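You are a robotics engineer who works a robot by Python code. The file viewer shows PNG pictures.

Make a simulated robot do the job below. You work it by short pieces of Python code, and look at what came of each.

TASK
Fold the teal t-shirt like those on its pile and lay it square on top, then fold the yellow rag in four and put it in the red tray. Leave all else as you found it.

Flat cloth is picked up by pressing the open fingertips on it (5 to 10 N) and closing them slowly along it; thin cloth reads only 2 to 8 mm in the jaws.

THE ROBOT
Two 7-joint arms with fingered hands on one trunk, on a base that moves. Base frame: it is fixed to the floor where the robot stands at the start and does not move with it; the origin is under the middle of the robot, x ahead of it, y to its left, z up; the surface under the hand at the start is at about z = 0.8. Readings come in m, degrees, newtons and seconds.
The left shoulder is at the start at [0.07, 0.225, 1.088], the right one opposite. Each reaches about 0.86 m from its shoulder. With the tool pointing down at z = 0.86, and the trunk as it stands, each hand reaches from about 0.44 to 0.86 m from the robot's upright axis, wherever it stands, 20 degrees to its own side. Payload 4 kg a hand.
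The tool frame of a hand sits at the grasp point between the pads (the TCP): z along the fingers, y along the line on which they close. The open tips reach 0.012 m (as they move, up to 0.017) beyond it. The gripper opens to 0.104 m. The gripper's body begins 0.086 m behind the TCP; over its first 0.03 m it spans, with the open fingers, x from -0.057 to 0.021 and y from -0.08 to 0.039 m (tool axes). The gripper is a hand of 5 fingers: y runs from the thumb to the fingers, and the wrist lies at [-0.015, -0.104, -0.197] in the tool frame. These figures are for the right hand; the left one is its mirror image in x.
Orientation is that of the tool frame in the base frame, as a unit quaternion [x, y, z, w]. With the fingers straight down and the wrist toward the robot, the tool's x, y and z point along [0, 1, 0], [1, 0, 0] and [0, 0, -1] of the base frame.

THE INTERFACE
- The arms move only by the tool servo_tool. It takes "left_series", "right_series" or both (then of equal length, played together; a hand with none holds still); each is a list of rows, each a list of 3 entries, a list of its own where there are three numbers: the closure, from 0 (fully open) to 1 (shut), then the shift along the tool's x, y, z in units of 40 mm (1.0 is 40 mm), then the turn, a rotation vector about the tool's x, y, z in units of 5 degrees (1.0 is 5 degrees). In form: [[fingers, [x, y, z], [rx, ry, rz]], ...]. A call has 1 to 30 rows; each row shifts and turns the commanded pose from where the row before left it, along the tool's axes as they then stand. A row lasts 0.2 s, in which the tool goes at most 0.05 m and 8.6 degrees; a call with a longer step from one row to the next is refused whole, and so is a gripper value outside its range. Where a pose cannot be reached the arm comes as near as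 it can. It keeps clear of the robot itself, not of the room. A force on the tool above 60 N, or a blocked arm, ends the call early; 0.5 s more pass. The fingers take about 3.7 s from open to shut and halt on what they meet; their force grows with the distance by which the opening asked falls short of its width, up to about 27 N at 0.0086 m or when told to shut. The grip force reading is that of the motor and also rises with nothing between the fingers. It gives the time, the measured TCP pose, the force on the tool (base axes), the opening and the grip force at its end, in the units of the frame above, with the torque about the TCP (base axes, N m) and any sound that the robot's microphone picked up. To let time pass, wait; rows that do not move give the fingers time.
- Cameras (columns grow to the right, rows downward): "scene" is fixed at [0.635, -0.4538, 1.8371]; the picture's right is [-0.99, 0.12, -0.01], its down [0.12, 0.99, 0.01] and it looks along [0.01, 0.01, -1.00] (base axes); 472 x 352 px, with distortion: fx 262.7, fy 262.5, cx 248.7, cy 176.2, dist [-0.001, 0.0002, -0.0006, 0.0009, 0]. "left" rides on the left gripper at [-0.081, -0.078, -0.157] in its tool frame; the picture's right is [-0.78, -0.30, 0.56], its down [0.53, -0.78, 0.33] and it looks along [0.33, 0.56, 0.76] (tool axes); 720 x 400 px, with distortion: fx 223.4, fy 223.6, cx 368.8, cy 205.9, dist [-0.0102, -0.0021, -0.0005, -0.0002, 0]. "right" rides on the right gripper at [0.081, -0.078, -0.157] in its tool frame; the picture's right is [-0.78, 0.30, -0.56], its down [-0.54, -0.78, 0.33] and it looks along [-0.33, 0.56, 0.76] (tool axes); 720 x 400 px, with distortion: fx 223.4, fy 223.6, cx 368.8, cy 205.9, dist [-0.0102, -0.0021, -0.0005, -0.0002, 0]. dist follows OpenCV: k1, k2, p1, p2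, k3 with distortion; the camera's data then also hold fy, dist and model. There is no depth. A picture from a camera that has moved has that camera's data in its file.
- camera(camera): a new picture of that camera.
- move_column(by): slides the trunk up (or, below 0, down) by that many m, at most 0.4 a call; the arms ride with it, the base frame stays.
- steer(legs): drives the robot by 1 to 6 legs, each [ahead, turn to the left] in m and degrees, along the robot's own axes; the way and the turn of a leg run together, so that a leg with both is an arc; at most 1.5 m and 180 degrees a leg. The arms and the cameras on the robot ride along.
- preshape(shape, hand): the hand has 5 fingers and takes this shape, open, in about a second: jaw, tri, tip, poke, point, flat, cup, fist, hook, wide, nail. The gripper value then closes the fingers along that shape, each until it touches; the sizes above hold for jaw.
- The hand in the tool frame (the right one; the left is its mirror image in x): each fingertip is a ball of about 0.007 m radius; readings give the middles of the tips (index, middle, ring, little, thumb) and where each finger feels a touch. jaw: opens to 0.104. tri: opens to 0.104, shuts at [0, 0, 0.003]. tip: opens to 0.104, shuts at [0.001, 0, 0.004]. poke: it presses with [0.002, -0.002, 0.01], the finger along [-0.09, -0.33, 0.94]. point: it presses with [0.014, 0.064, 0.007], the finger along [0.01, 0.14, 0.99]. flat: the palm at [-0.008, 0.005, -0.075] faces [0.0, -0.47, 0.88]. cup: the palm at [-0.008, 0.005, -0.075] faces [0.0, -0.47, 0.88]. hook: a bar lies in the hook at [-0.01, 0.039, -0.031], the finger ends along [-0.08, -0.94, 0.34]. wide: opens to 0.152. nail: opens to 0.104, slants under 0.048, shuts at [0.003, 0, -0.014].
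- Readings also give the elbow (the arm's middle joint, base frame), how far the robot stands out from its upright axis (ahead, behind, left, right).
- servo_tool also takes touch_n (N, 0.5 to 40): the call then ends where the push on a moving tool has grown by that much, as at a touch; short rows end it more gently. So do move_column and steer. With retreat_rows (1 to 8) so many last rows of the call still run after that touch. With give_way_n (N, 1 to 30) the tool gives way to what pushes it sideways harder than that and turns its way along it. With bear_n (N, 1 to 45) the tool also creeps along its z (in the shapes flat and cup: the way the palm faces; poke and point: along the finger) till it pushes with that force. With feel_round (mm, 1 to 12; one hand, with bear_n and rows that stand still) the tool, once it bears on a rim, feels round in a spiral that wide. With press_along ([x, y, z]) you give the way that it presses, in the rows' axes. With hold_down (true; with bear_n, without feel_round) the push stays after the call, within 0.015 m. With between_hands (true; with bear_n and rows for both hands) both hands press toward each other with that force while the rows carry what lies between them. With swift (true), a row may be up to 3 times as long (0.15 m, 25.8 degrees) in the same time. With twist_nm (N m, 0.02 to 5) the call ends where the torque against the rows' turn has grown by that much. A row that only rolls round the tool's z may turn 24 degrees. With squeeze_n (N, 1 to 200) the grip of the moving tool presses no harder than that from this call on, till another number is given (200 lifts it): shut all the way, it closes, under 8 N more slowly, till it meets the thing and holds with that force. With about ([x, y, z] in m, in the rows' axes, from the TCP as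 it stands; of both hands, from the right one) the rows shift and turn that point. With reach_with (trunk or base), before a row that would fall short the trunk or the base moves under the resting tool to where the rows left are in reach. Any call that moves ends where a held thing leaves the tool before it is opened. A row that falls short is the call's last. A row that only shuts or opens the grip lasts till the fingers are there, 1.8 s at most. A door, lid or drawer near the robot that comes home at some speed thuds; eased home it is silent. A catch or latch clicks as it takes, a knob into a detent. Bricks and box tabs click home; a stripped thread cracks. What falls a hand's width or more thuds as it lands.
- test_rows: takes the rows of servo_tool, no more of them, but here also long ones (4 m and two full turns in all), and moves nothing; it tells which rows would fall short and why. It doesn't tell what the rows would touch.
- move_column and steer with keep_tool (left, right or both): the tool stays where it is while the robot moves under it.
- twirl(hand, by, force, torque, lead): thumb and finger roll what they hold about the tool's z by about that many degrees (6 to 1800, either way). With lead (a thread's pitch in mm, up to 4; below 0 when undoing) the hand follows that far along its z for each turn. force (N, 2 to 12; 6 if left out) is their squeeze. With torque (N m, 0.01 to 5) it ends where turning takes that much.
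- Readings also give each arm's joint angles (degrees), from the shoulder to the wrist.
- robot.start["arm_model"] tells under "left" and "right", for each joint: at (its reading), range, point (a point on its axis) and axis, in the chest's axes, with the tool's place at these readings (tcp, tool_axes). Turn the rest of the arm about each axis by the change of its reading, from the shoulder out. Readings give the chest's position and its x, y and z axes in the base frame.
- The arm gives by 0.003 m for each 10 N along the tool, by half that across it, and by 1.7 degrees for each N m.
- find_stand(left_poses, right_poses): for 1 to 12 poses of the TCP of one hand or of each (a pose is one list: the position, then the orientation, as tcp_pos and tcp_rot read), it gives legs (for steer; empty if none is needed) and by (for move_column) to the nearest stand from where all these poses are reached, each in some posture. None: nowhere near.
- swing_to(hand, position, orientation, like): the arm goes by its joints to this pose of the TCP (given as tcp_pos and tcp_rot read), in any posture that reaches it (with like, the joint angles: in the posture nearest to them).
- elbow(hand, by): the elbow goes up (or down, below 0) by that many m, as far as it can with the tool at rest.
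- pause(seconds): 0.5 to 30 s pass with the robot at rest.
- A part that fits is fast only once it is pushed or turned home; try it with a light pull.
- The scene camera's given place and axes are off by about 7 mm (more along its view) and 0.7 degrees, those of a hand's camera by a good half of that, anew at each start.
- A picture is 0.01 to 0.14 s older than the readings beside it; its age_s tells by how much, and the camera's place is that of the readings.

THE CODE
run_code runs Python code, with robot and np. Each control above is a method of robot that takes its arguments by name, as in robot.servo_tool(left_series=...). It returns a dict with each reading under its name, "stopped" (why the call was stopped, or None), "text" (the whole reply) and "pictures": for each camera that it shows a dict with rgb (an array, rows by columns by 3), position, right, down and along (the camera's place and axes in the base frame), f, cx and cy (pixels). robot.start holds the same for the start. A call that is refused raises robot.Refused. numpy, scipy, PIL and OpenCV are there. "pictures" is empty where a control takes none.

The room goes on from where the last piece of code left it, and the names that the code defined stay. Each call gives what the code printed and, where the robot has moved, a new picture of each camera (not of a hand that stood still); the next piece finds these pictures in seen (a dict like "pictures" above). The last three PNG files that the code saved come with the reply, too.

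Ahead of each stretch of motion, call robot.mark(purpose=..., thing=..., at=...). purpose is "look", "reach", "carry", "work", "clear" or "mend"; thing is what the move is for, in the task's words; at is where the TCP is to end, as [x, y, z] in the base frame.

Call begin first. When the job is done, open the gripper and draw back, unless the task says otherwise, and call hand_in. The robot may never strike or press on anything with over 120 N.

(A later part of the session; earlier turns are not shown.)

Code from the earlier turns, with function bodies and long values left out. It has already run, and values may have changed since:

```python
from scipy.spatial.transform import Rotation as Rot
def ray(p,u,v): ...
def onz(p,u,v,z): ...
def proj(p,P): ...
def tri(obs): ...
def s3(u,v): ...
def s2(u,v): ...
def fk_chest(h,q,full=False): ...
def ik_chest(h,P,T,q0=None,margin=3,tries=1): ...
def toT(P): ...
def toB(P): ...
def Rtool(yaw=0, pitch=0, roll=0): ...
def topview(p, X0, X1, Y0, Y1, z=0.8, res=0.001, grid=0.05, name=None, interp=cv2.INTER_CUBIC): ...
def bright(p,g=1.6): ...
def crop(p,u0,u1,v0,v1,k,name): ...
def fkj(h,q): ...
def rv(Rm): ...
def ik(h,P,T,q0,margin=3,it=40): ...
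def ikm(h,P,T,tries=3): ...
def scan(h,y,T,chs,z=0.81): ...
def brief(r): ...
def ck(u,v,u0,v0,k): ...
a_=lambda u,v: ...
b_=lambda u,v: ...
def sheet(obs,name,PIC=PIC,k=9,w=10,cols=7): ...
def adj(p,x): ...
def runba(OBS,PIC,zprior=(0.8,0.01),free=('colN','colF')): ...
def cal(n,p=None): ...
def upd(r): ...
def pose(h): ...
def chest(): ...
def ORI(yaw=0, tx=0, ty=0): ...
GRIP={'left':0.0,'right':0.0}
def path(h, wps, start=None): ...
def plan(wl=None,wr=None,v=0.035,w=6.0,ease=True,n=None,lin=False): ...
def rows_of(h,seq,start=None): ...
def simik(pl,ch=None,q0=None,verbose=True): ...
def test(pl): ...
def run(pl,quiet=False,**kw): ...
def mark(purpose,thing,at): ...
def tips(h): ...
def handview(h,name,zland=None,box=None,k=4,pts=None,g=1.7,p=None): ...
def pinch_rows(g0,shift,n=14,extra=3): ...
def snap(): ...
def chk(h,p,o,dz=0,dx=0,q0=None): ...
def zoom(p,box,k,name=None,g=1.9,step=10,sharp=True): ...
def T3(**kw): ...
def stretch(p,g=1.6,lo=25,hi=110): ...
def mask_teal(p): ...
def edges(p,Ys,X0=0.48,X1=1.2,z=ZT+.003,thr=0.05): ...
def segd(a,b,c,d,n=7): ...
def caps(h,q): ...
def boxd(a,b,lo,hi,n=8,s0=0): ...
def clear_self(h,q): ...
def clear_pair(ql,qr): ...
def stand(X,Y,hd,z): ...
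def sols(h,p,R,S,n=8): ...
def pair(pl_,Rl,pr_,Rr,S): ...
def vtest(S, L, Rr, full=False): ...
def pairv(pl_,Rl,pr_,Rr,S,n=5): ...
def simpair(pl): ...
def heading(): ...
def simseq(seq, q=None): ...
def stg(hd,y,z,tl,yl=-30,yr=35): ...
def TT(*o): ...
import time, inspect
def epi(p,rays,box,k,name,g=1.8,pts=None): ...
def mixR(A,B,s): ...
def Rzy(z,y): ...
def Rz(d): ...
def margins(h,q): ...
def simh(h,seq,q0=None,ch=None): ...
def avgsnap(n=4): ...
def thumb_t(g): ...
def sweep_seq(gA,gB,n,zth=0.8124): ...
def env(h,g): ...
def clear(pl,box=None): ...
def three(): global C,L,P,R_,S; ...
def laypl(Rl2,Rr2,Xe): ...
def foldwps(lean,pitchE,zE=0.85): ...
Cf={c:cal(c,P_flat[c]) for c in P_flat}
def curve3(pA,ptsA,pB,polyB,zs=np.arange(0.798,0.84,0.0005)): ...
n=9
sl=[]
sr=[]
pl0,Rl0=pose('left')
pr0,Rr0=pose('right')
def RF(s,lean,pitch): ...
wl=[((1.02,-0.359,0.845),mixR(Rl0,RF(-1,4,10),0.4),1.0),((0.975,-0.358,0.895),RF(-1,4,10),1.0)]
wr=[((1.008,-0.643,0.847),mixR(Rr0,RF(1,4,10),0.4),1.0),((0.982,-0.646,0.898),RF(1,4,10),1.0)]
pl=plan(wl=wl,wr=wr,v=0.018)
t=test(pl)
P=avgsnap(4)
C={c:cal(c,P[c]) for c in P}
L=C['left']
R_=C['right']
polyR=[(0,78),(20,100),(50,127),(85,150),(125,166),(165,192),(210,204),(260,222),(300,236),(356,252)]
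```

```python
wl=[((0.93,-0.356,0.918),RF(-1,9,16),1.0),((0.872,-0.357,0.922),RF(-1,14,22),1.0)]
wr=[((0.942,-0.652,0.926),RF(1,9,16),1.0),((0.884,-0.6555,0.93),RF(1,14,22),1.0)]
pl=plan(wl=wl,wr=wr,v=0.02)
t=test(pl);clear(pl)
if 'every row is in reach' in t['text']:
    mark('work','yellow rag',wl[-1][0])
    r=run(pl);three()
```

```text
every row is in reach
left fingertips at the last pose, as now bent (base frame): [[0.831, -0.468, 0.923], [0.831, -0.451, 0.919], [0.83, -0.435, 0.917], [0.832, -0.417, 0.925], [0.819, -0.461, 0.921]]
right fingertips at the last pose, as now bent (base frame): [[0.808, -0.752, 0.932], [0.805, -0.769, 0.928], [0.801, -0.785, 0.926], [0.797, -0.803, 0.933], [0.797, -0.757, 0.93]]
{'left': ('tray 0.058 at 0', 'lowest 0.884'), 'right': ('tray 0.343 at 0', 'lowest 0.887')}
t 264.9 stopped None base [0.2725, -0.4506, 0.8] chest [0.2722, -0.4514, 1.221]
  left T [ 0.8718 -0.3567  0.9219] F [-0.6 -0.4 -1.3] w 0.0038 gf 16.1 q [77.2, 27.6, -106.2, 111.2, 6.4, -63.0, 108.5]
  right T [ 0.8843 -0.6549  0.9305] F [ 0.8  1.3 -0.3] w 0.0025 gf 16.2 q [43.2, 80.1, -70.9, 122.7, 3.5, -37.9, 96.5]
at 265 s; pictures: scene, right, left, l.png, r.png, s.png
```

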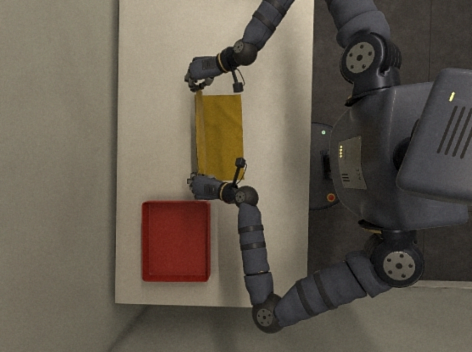

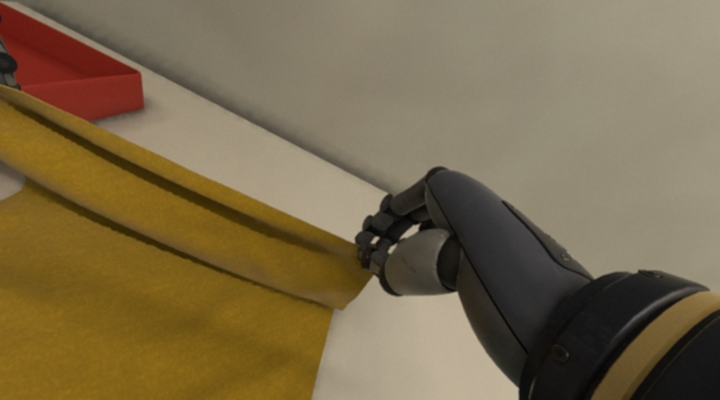

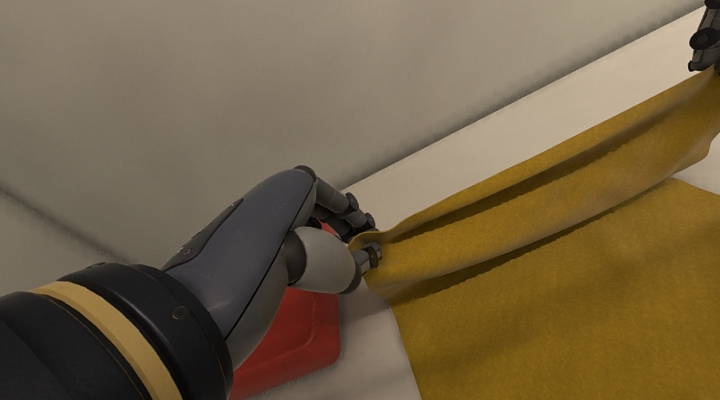

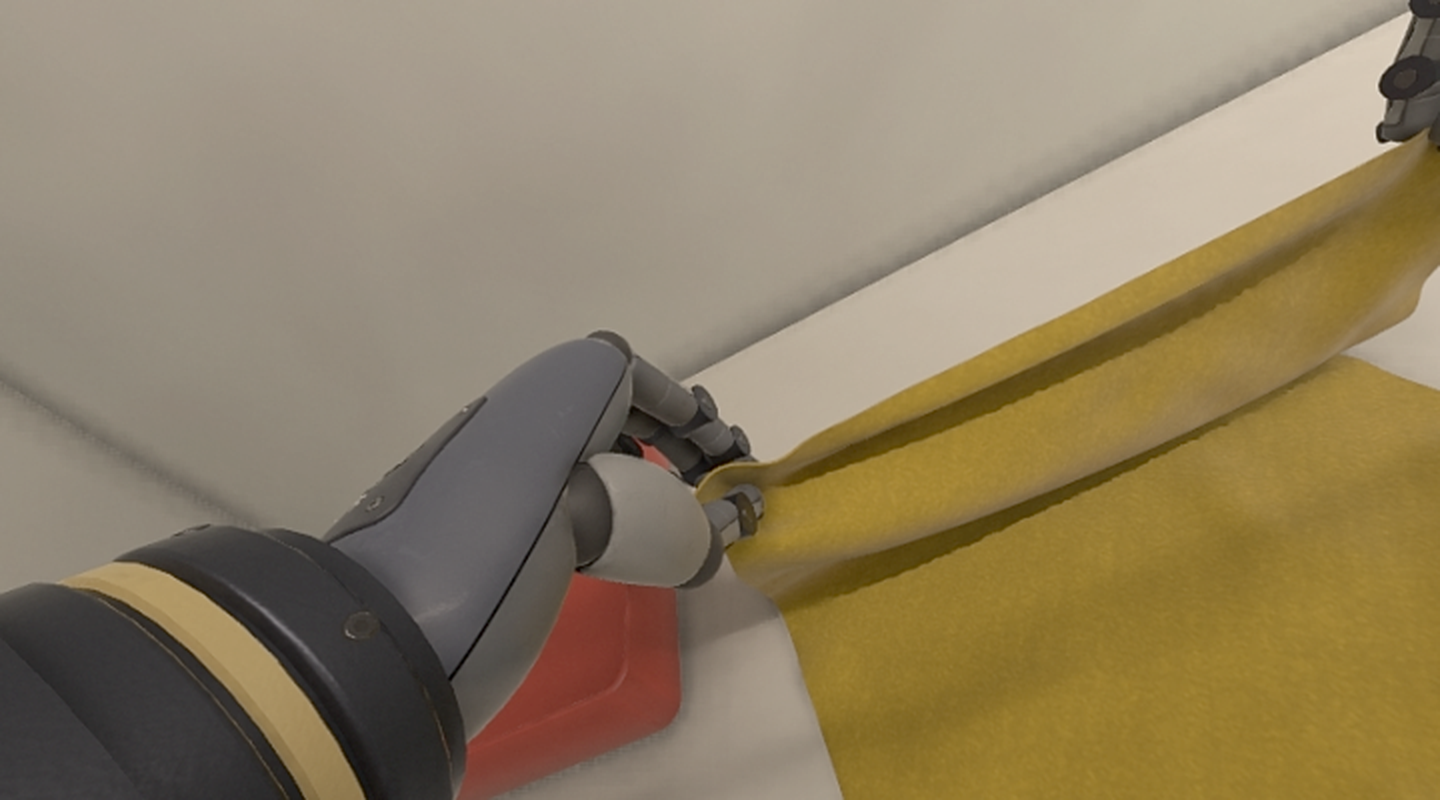

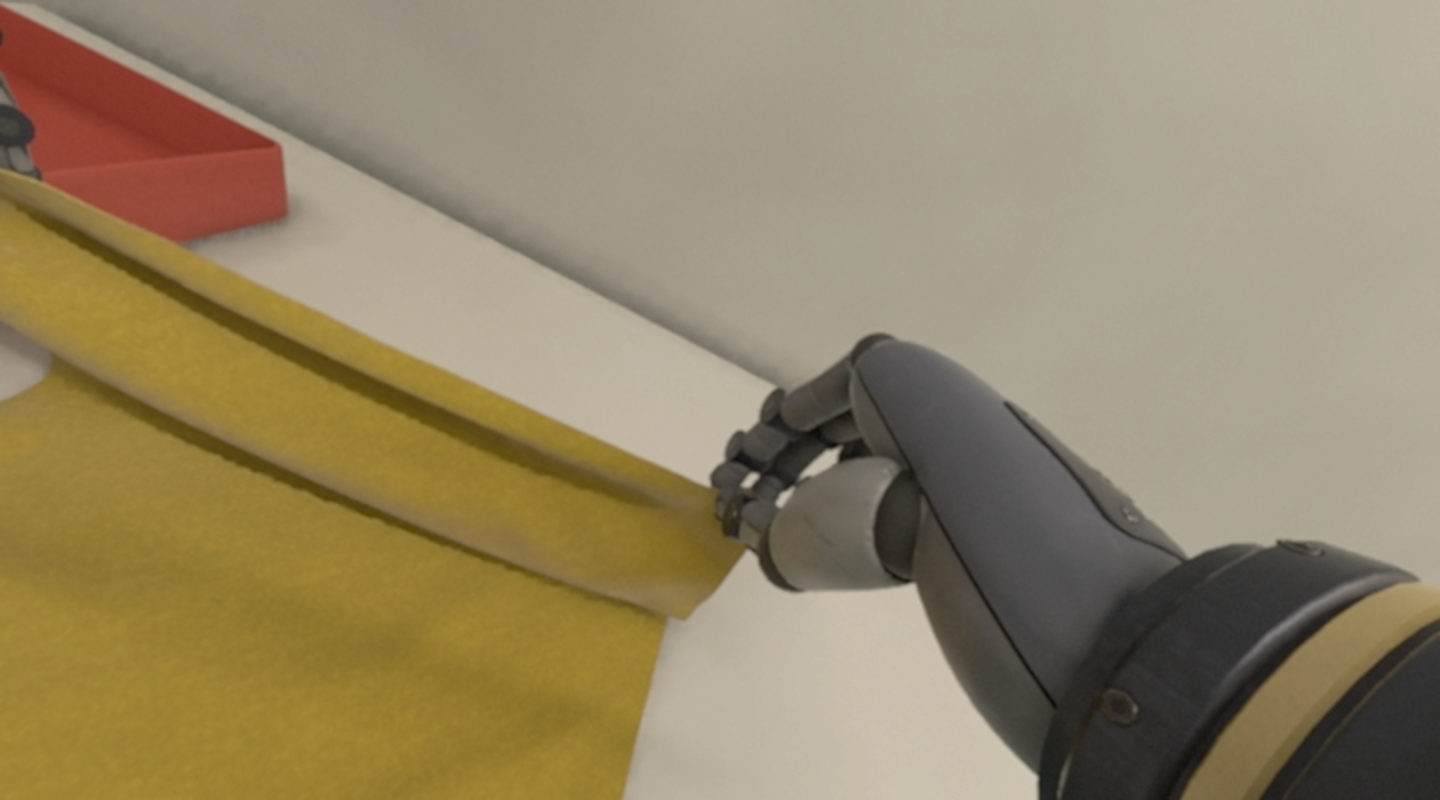

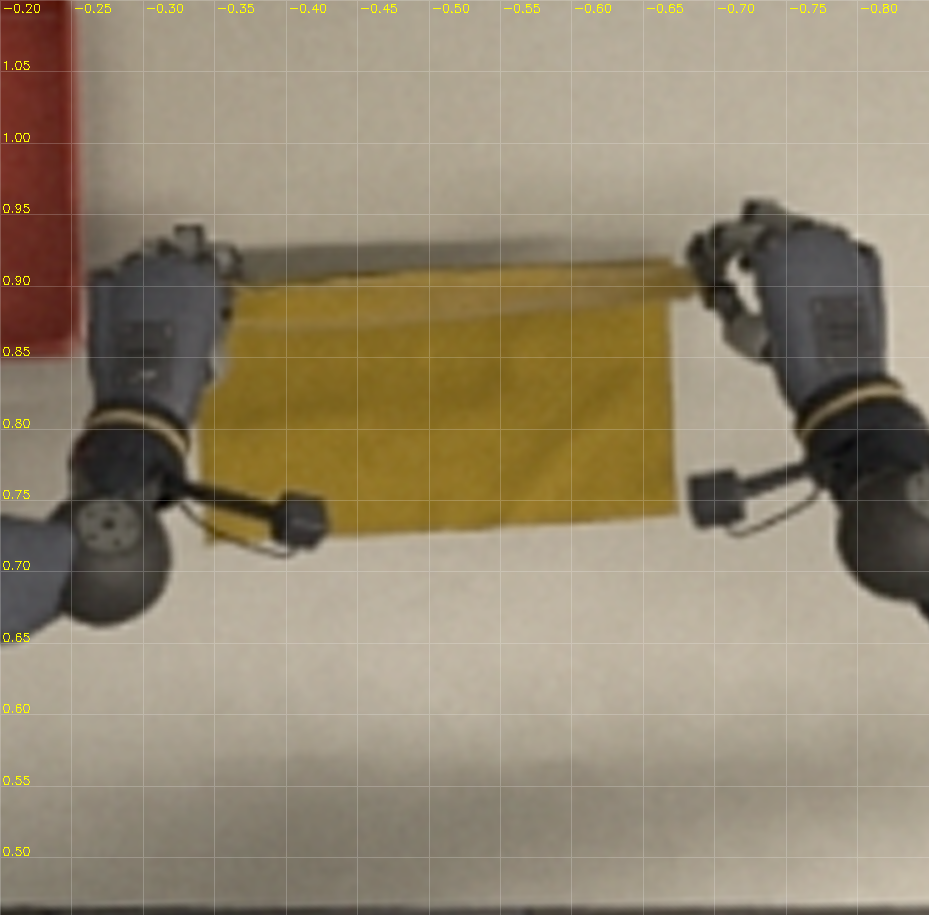

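```python
for lean,pitch in ((25,40),(30,38),(22,34)):
    wl=[((0.805,-0.3605,0.90),RF(-1,(14+lean)/2,(22+pitch)/2+2),1.0),((0.755,-0.363,0.846),RF(-1,lean,pitch),1.0)]
    wr=[((0.817,-0.657,0.904),RF(1,(14+lean)/2,(22+pitch)/2+2),1.0),((0.765,-0.659,0.846),RF(1,lean,pitch),1.0)]
    pl=plan(wl=wl,wr=wr,v=0.018)
    simik(pl);t=test(pl);clear(pl)
    if 'every row is in reach' in t['text']:
        mark('work','yellow rag',wl[-1][0])
        r=run(pl);three();break
```

```text
left n 11 max err mm 0.2 at 0 q [  54.   33. -117.  115.  -49.  -70.  130.] elbow [0.5643 0.0136 1.0464]
right n 11 max err mm 0.2 at 10 q [ 15.  80. -82. 117. -80. -56. 159.] elbow [ 0.4931 -0.9426  1.1457]
every row is in reach
left fingertips at the last pose, as now bent (base frame): [[0.713, -0.46, 0.851], [0.716, -0.445, 0.844], [0.718, -0.429, 0.838], [0.72, -0.41, 0.844], [0.703, -0.453, 0.844]]
right fingertips at the last pose, as now bent (base frame): [[0.688, -0.74, 0.851], [0.688, -0.757, 0.844], [0.687, -0.773, 0.839], [0.682, -0.792, 0.843], [0.679, -0.746, 0.846]]
{'left': ('tray 0.057 at 5', 'lowest 0.824'), 'right': ('tray 0.370 at 5', 'lowest 0.824')}
t 267.8 stopped None base [0.2725, -0.4506, 0.8] chest [0.2721, -0.4513, 1.2197]
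  left T [ 0.7548 -0.3631  0.8453] F [-0.4 -0.6 -1.5] w 0.0038 gf 15.9 q [54.5, 33.3, -117.4, 114.9, -49.0, -70.0, 130.4]
  right T [ 0.765  -0.6593  0.8456] F [-2.6 -0.5  1.5] w 0.0023 gf 15.5 q [18.5, 79.8, -85.4, 117.4, -79.8, -56.6, 159.7]
at 268 s; pictures: scene, right, left, l.png, r.png, s.png
```

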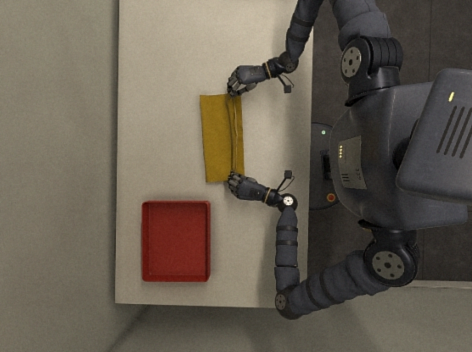

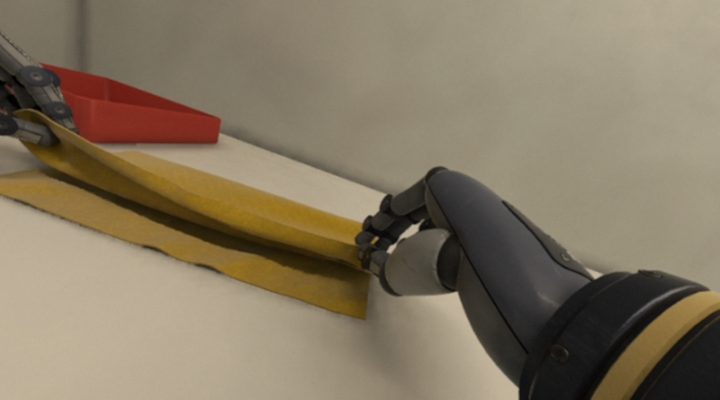

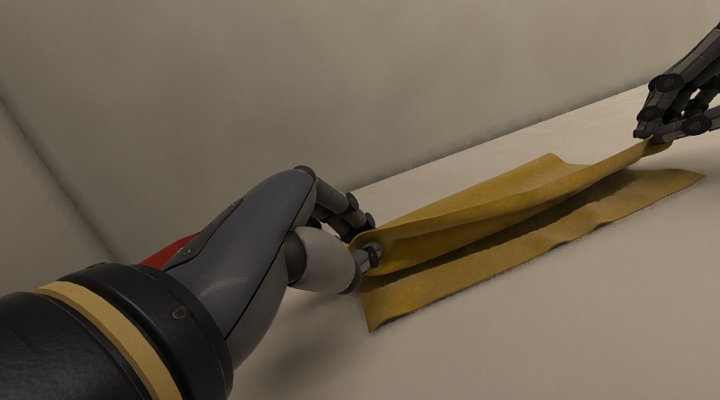

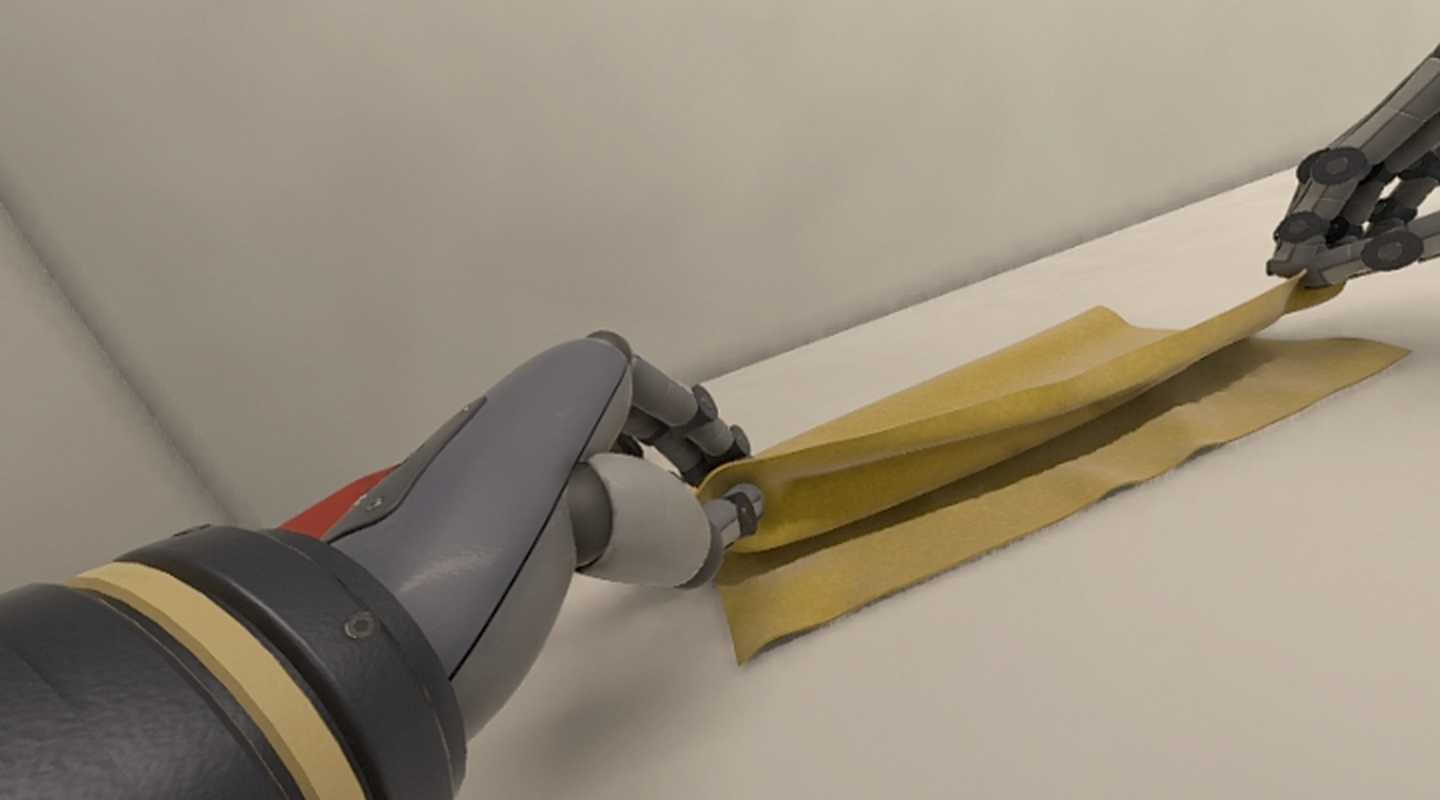

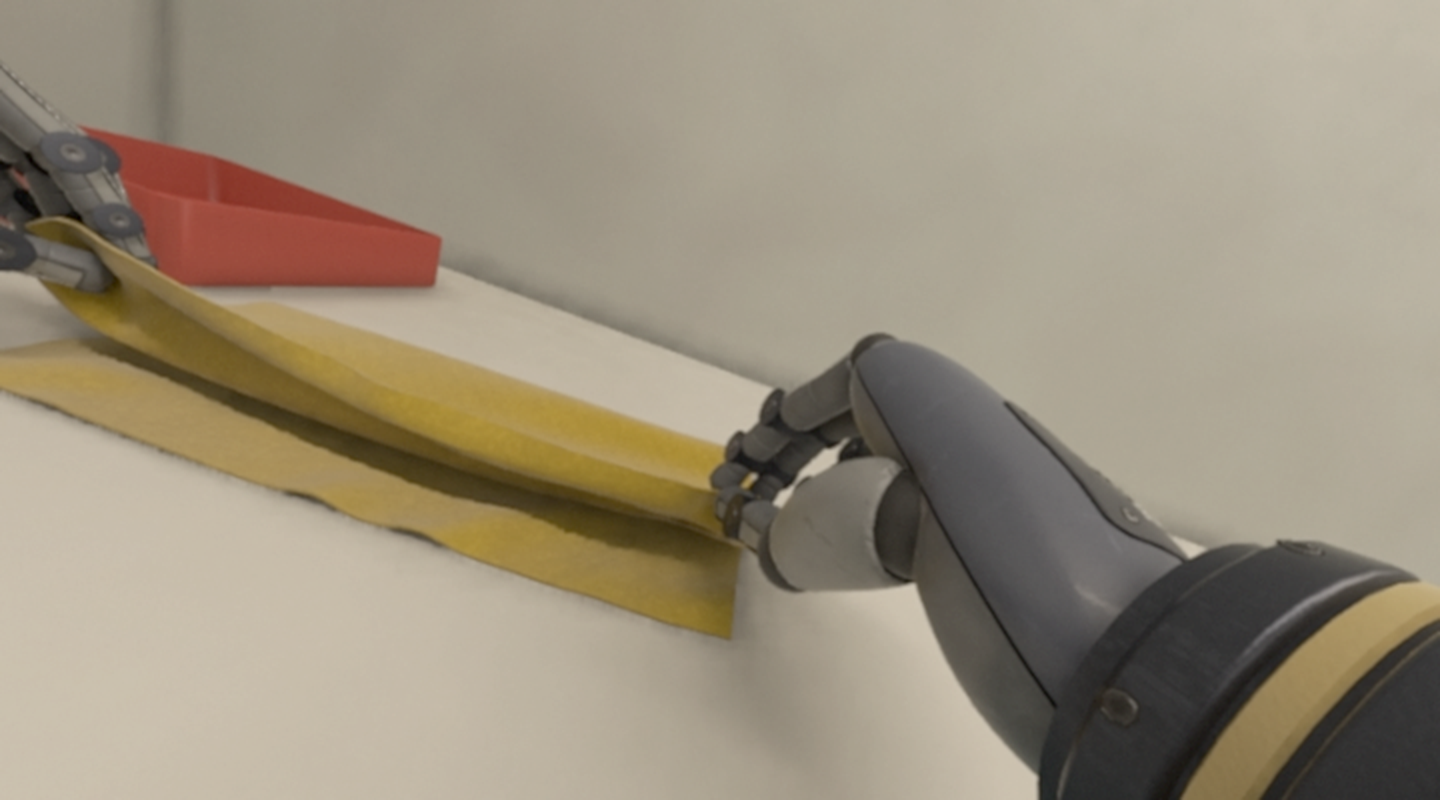

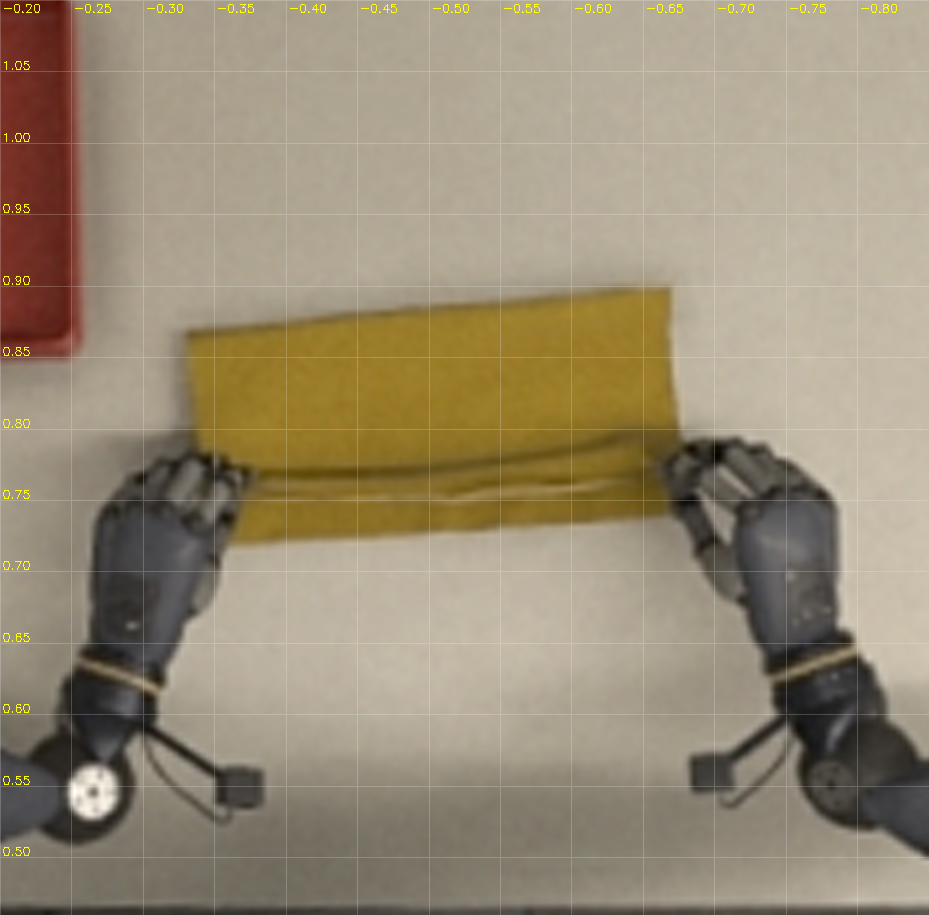

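```python
P=avgsnap(4);C={c:cal(c,P[c]) for c in P};L=C['left'];R_=C['right'];S=C['scene']
print('near left',toT(onz(L,370.5,332),) if False else toT(onz(L,370.5,332,0.802)))
print('near right',TT((R_,365,318.5),(L,705,175.5)),toT(onz(R_,365,318.5,0.802)))
print('fold right end',toT(onz(L,551,153,0.818)),'left end',toT(onz(R_,135,151.5,0.815)))
def ymask(p):
    a=p['rgb'].astype(np.float32);return (a[...,0]-a[...,2])/(a.sum(2)+30)
def outline(S,X0,X1,Y0,Y1,z=0.803,res=0.001):
    im=topview(S,X0,X1,Y0,Y1,z=z,res=res,grid=0).astype(np.float32);m=(im[...,1]-im[...,2])/(im.sum(2)+30)
    return m,np.arange(X1,X0,-res),np.arange(Y1,Y0,-res)
def spanX(S,Ys,z=0.803,X0=0.62,X1=1.0,thr=0.13):
    m,Xs,Yy=outline(S,X0,X1,-0.75,-0.27,z)
    for Y in Ys:
        j=np.argmin(abs(Yy-Y));c=m[:,j-2:j+3].mean(1)>thr;i=np.where(c)[0]
        if len(i): print('Y %.3f  X %.3f .. %.3f  len %.3f'%(Y,Xs[i[-1]],Xs[i[0]],Xs[i[0]]-Xs[i[-1]]))
spanX(S,[-0.345,-0.38,-0.42,-0.5,-0.58,-0.62,-0.655],z=0.808)
print('flat before');spanX(Cf['scene'],[-0.36,-0.42,-0.5,-0.6],z=0.803,X1=1.1)
zoom(L,(330,720,110,350),4,'zl.png',g=1.4,step=20);zoom(R_,(0,390,90,330),4,'zr.png',g=1.3,step=20);
```

```text
near left [ 0.7106 -0.3427  0.802 ]
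near right (array([ 0.7393, -0.6753,  0.8004]), array([0.0007, 0.0007])) [ 0.7385 -0.6751  0.802 ]
fold right end [ 0.8892 -0.6655  0.818 ] left end [ 0.8541 -0.3332  0.815 ]
Y -0.345  X 0.777 .. 0.868  len 0.091
Y -0.380  X 0.720 .. 0.871  len 0.151
Y -0.420  X 0.724 .. 0.876  len 0.152
Y -0.500  X 0.728 .. 0.884  len 0.156
Y -0.580  X 0.734 .. 0.890  len 0.156
Y -0.620  X 0.736 .. 0.895  len 0.159
Y -0.655  X 0.739 .. 0.897  len 0.158
flat before
Y -0.360  X 0.719 .. 1.011  len 0.292
Y -0.420  X 0.721 .. 1.023  len 0.302
Y -0.500  X 0.722 .. 1.014  len 0.292
Y -0.600  X 0.726 .. 1.018  len 0.292
at 268 s; pictures: zl.png, zr.png
```

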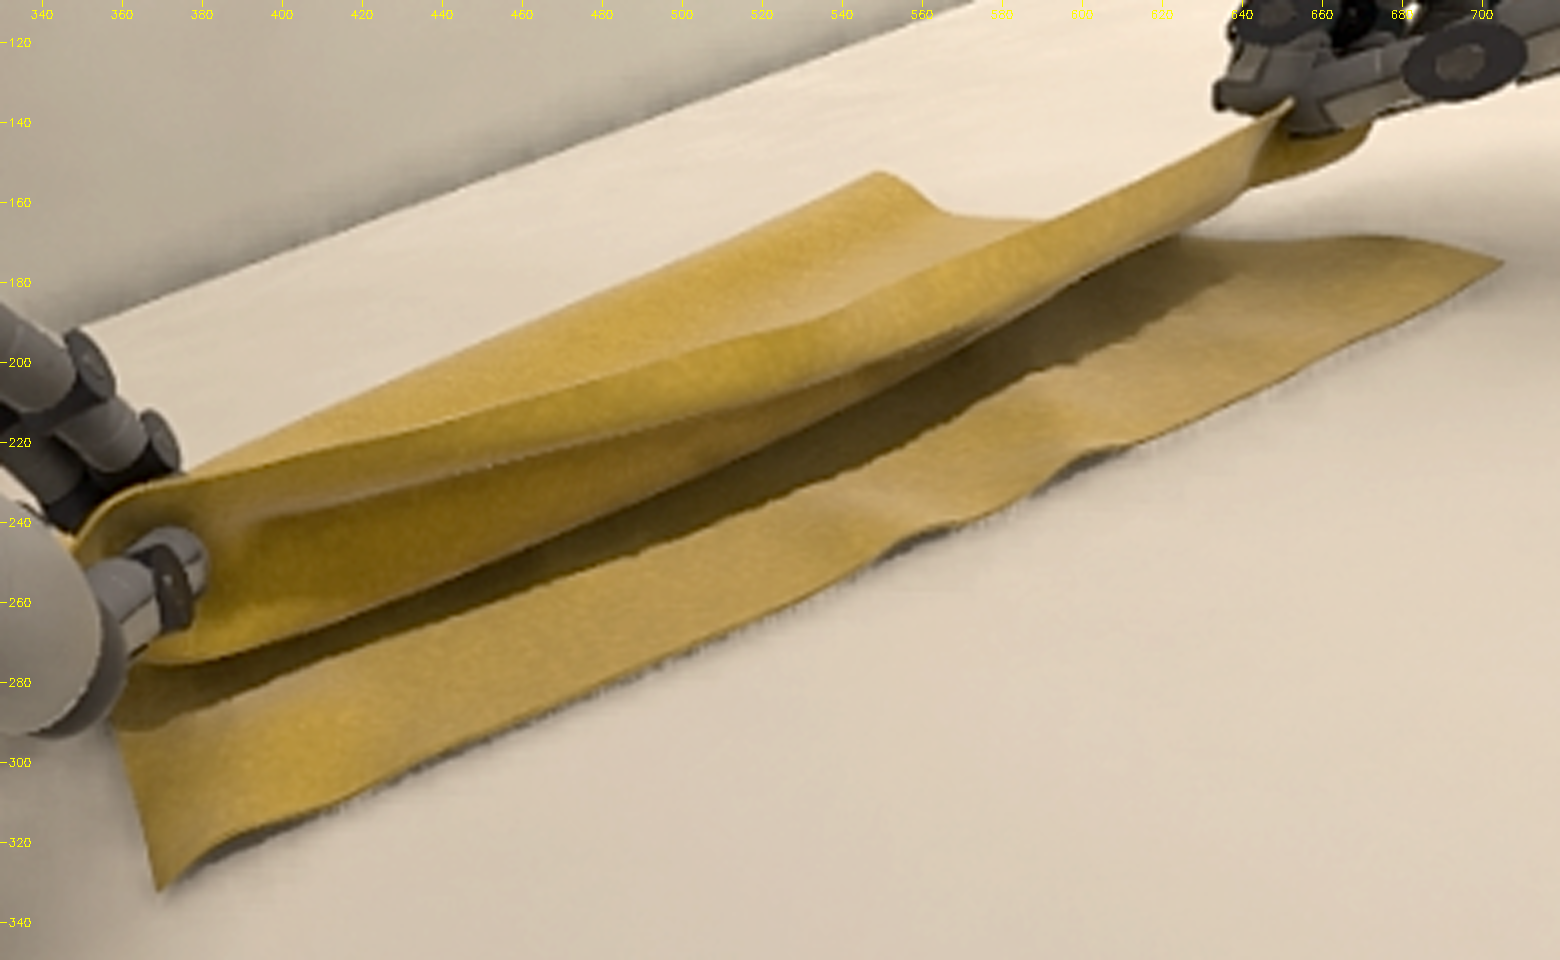

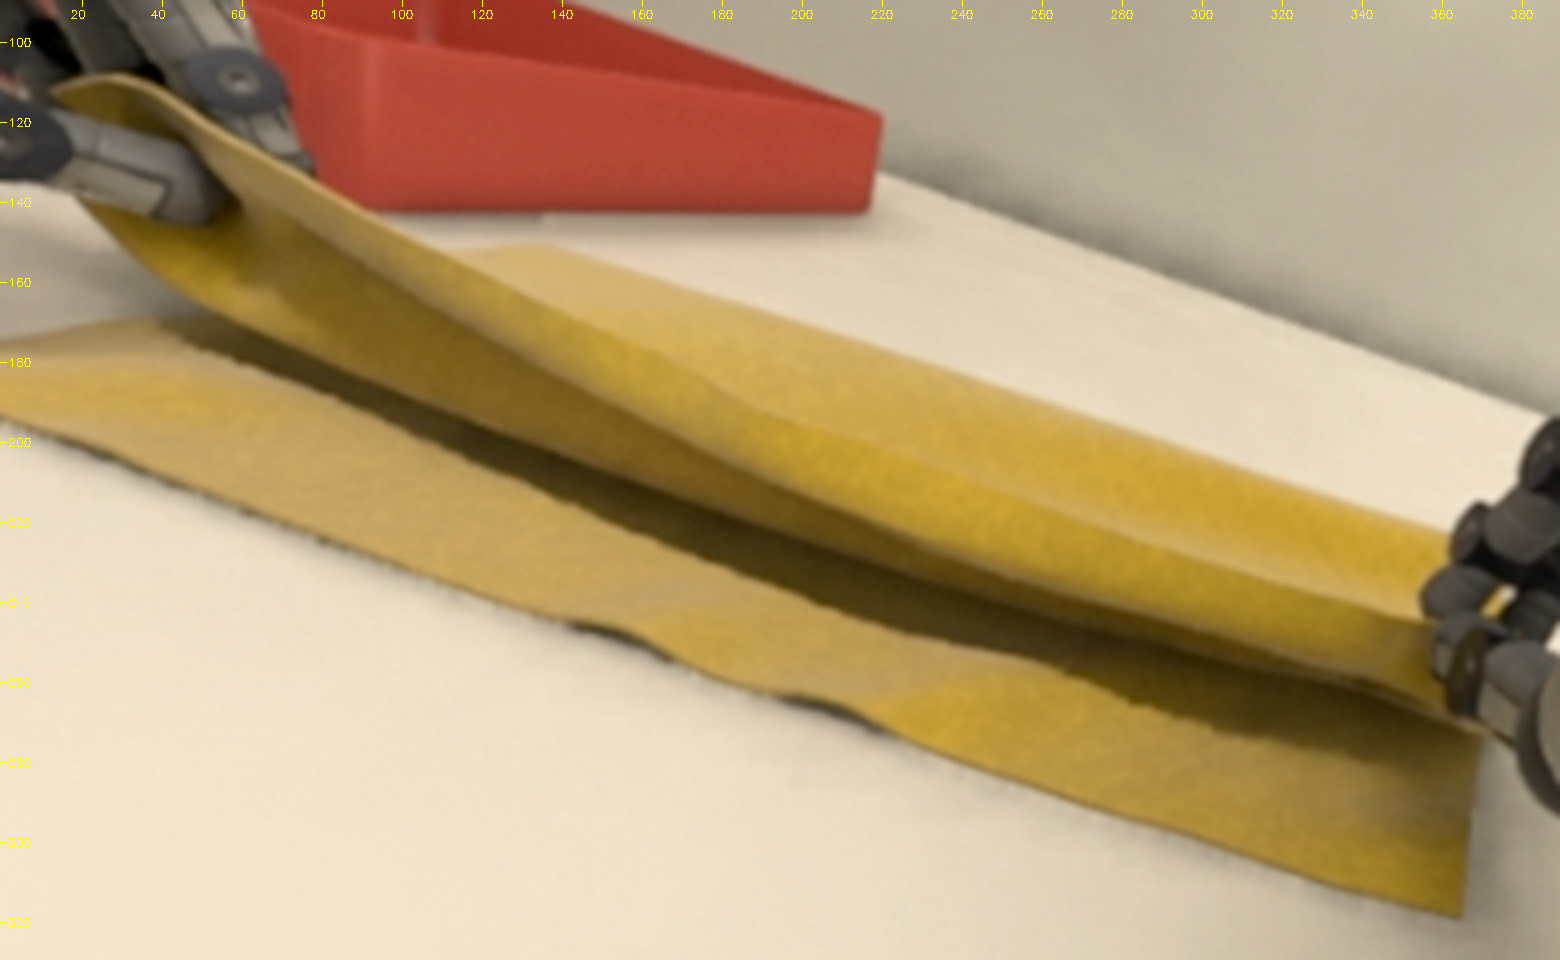

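```python
pl0,Rl0=pose('left');pr0,Rr0=pose('right')
def rel(p0,R0,s,RE):
    return [(p0+np.array([-0.018,-s*0.018,-0.001]),R0,0.74),(p0+np.array([-0.03,-s*0.045,0.012]),mixR(R0,RE,0.3),0.68),(p0+np.array([-0.025,-s*0.06,0.06]),RE,0.62)]
still={'left':[(pl0,Rl0,g) for g in (0.93,0.86,0.82)],'right':[(pr0,Rr0,g) for g in (0.93,0.86,0.82)]}
GRIP['left']=GRIP['right']=0.82
pl=plan(wl=rel(pl0,Rl0,-1,RF(-1,22,25)),wr=rel(pr0,Rr0,1,RF(1,22,25)),v=0.018)
GRIP['left']=GRIP['right']=1.0
pl={h:still[h]+pl[h] for h in pl}
simik(pl);t=test(pl);clear(pl)
if 'every row is in reach' in t['text']:
    mark('clear','yellow rag',pl['left'][-1][0])
    r=run(pl);time.sleep(0.7);three()
```

```text
left n 11 max err mm 0.2 at 4 q [  69.   48. -117.  135.  -22.  -66.  120.] elbow [0.5451 0.0772 1.1253]
right n 11 max err mm 0.3 at 4 q [ 21. 103. -81. 131. -68. -39. 164.] elbow [ 0.4548 -0.9531  1.2707]
every row is in reach
left fingertips at the last pose, as now bent (base frame): [[0.696, -0.397, 0.908], [0.697, -0.381, 0.901], [0.698, -0.365, 0.897], [0.7, -0.347, 0.903], [0.685, -0.39, 0.904]]
right fingertips at the last pose, as now bent (base frame): [[0.657, -0.797, 0.908], [0.656, -0.814, 0.901], [0.652, -0.83, 0.898], [0.648, -0.849, 0.903], [0.646, -0.803, 0.905]]
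{'left': ('tray 0.064 at 2', 'lowest 0.814'), 'right': ('tray 0.373 at 2', 'lowest 0.814')}
t 271.5 stopped None base [0.2725, -0.4506, 0.8] chest [0.2722, -0.4514, 1.2208]
  left T [ 0.7298 -0.303   0.9045] F [-0.4 -1.4 -2. ] w 0.0382 gf 0.0 q [67.8, 47.6, -116.8, 135.0, -23.4, -66.0, 120.5]
  right T [ 0.74   -0.7187  0.906 ] F [-3.   1.2 -0.1] w 0.0383 gf 0.0 q [20.2, 102.7, -80.7, 130.8, -67.3, -38.7, 164.3]
at 271 s; pictures: scene, right, left, l.png, r.png, s.png
```

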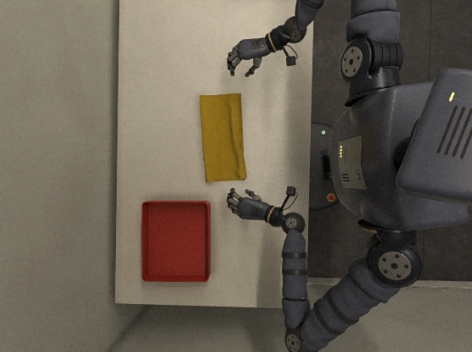

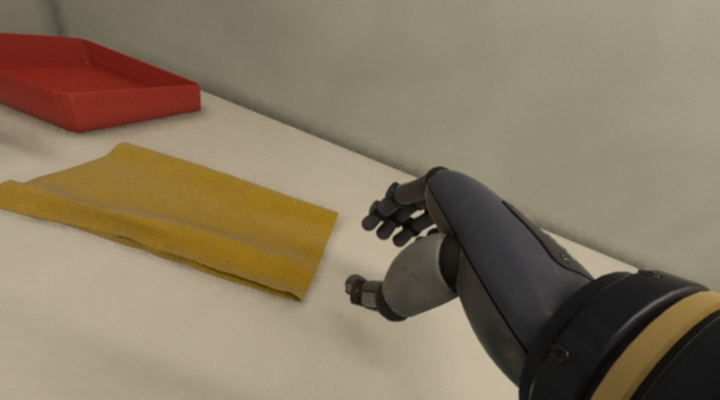

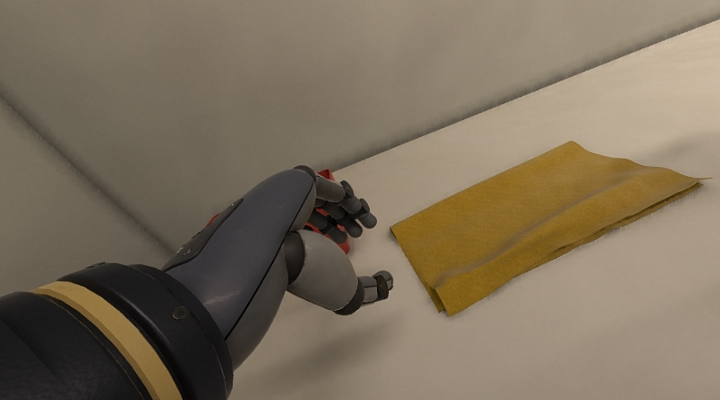

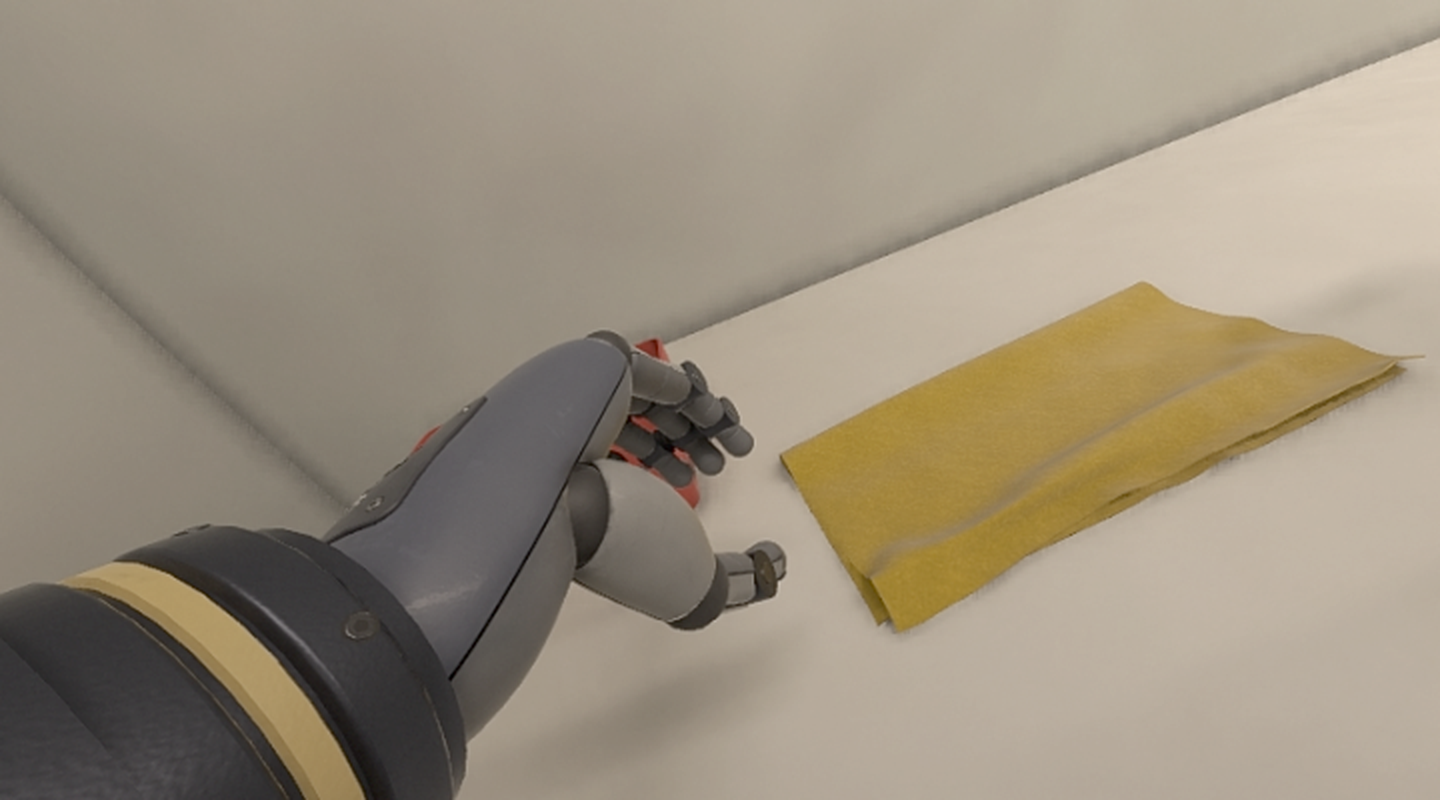

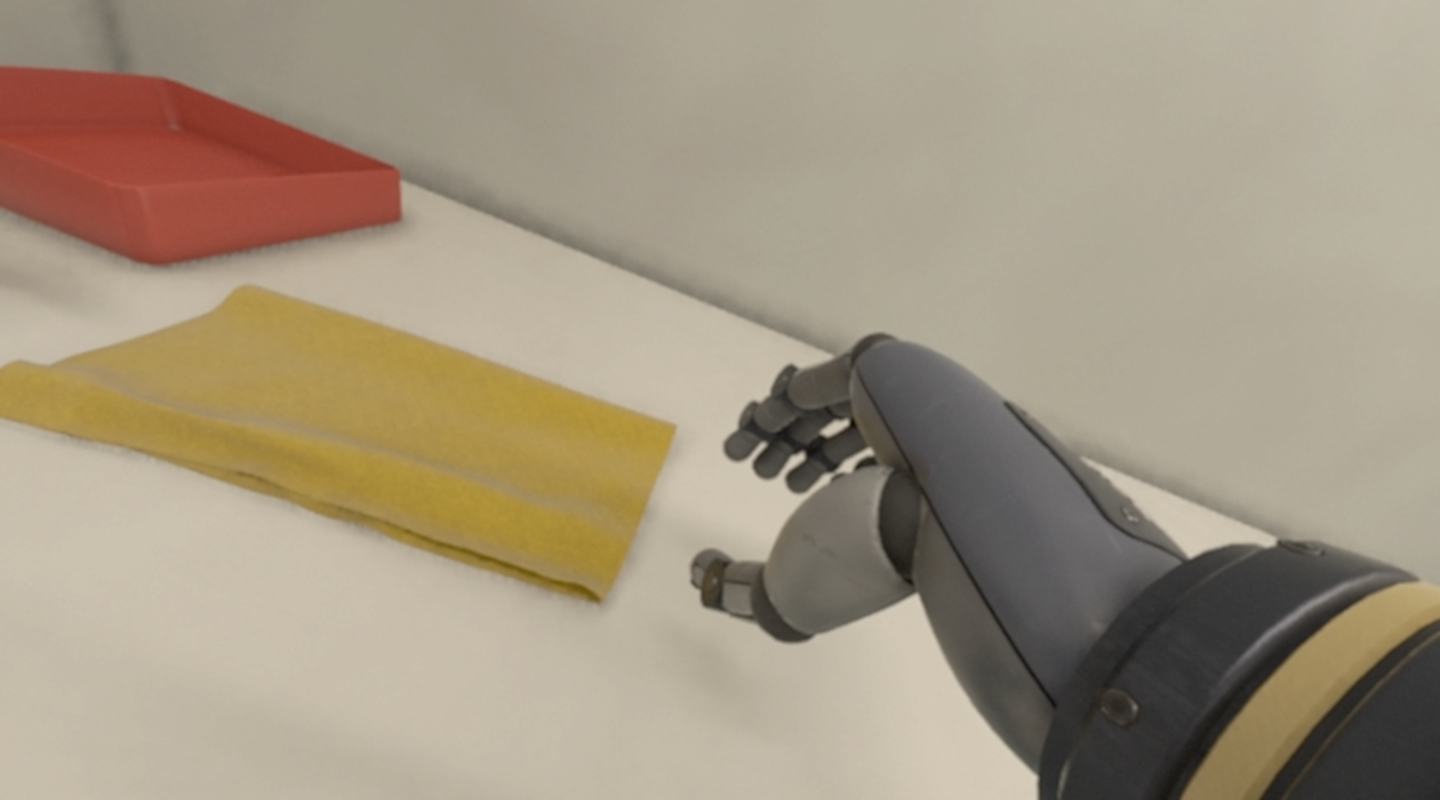

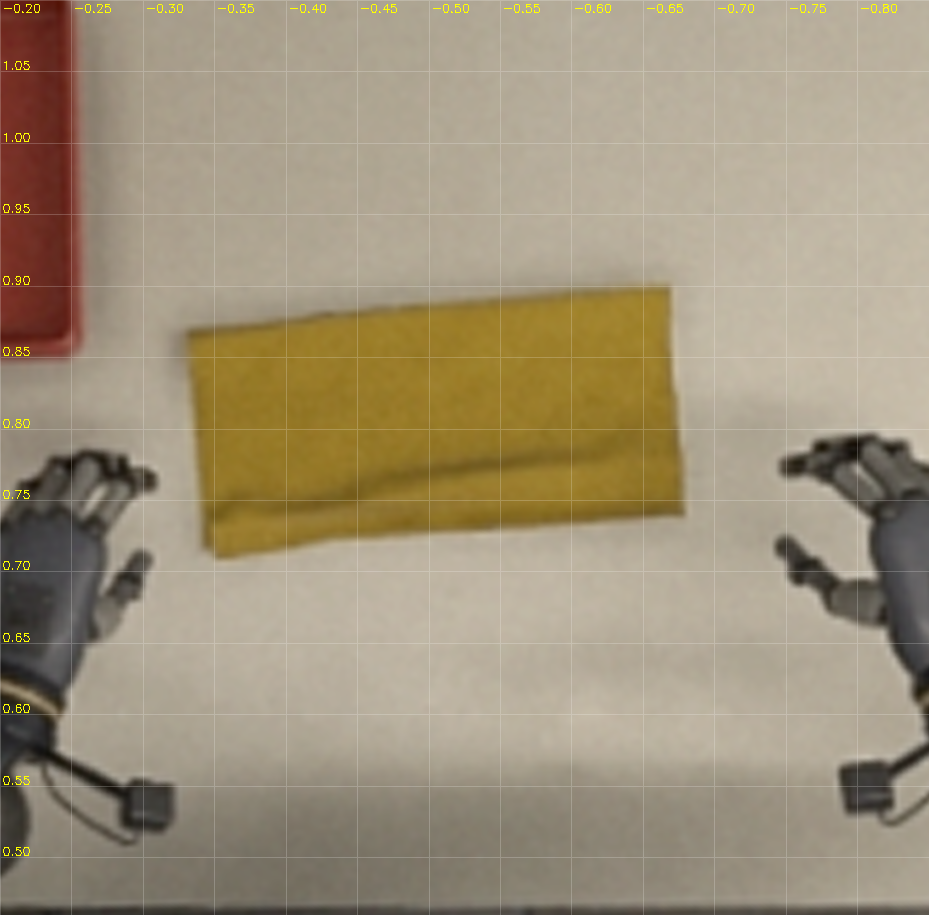

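```python
P=avgsnap(4);C={c:cal(c,P[c]) for c in P};P_half=P;Ch=C
```

```text
at 271 s; pictures: none, as the robot has not moved
```

```python
a0=4.5;e1=np.array([np.cos(np.radians(a0)),np.sin(np.radians(a0)),0]);e2=np.array([-e1[1],e1[0],0]);cen=np.array([0.805,-0.506,0])
def foldseq(h,u,dirn,yaw,tilt,tx=0,n=9):
    # dirn=+1: toward +e2 (right to left); tips lean back toward the fold at the end
    seq=[]
    for f in np.linspace(0,1,n):
        s=dirn*(-0.145+0.275*(0.5-0.5*np.cos(np.pi*f)));z=0.815+0.11*np.sin(np.pi*f)+0.033*f
        R=Rot.from_rotvec(-dirn*np.radians(tilt*f)*e1).as_matrix()@Rot.from_rotvec(-np.radians(tx*min(1,3*f))*e2).as_matrix()@Rtool(yaw+a0)
        p=cen+e1*u+e2*s;p[2]=z;seq.append((p,R,1.0))
    return seq
def traj(h,seq,S):
    out=[]
    for c,q in sols(h,seq[0][0],seq[0][1],S,6)[:3]:
        qs=[];em=0
        for p,R,g in seq:
            q,e,pts=ik(h,S[1].T@(p-S[0]),S[1].T@R,q,margin=2);em=max(em,e);qs.append(q)
        out.append((em,min(clear_self(h,q) for q in qs),qs))
    return sorted(out,key=lambda x:(x[0]>0.002,-x[1]))
cp,cR=chest()
t0=time.time()
for hd in (8,-8,-20):
  S_=stand(cp[0],cp[1],hd,1.22)
  for dirn in (1,-1):
    for near in ('left','right'):
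      for yw in (90,70):
        res={};pl={}
        for h,sg in (('left',-1),('right',1)):
            fwd=(h=='left')==(dirn==1)
            pl[h]=foldseq(h,-0.057 if h==near else 0.052,dirn,sg*yw,38 if fwd else 22)
            res[h]=traj(h,pl[h],S_)
        if not res['left'] or not res['right']: print(hd,dirn,near,yw,'no start',[h for h in res if not res[h]]);continue
        A,B=res['left'][0],res['right'][0]
        cpair=min(clear_pair(a,b) for a,b in zip(A[2],B[2]))
        print(hd,dirn,'near',near,yw,'err %.0f %.0f'%(A[0]*1000,B[0]*1000),'self %.3f %.3f'%(A[1],B[1]),'pair %.3f'%cpair)
print(time.time()-t0)
```

```text
8 1 near left 90 err 0 0 self 0.010 0.101 pair 0.025
8 1 near left 70 err 0 0 self 0.017 0.101 pair 0.023
8 1 right 90 no start ['left']
8 1 right 70 no start ['left']
8 -1 near left 90 err 114 0 self 0.020 0.112 pair 0.025
8 -1 near left 70 err 93 0 self 0.017 0.108 pair 0.023
8 -1 near right 90 err 153 0 self 0.022 0.113 pair 0.025
8 -1 near right 70 err 269 0 self 0.004 0.113 pair 0.023
-8 1 near left 90 err 0 0 self 0.057 0.050 pair 0.025
-8 1 near left 70 err 0 0 self 0.061 0.056 pair 0.023
-8 1 near right 90 err 0 0 self 0.053 0.070 pair 0.025
-8 1 near right 70 err 0 0 self 0.060 0.063 pair 0.023
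-8 -1 near left 90 err 0 0 self 0.043 0.058 pair 0.025
-8 -1 near left 70 err 0 0 self 0.042 0.075 pair 0.023
-8 -1 near right 90 err 0 0 self 0.028 0.068 pair 0.026
-8 -1 near right 70 err 0 0 self 0.026 0.092 pair 0.023
-20 1 near left 90 err 0 13 self 0.069 0.019 pair 0.024
-20 1 near left 70 err 0 0 self 0.094 0.024 pair 0.023
-20 1 near right 90 err 0 0 self 0.087 0.036 pair 0.026
-20 1 near right 70 err 0 0 self 0.096 0.046 pair 0.023
-20 -1 near left 90 err 0 35 self 0.058 0.018 pair 0.002
-20 -1 near left 70 err 0 1 self 0.057 0.027 pair 0.023
-20 -1 near right 90 err 0 0 self 0.065 0.030 pair 0.025
-20 -1 near right 70 err 0 0 self 0.061 0.063 pair 0.023
2.102764844894409
at 271 s; pictures: none, as the robot has not moved
```

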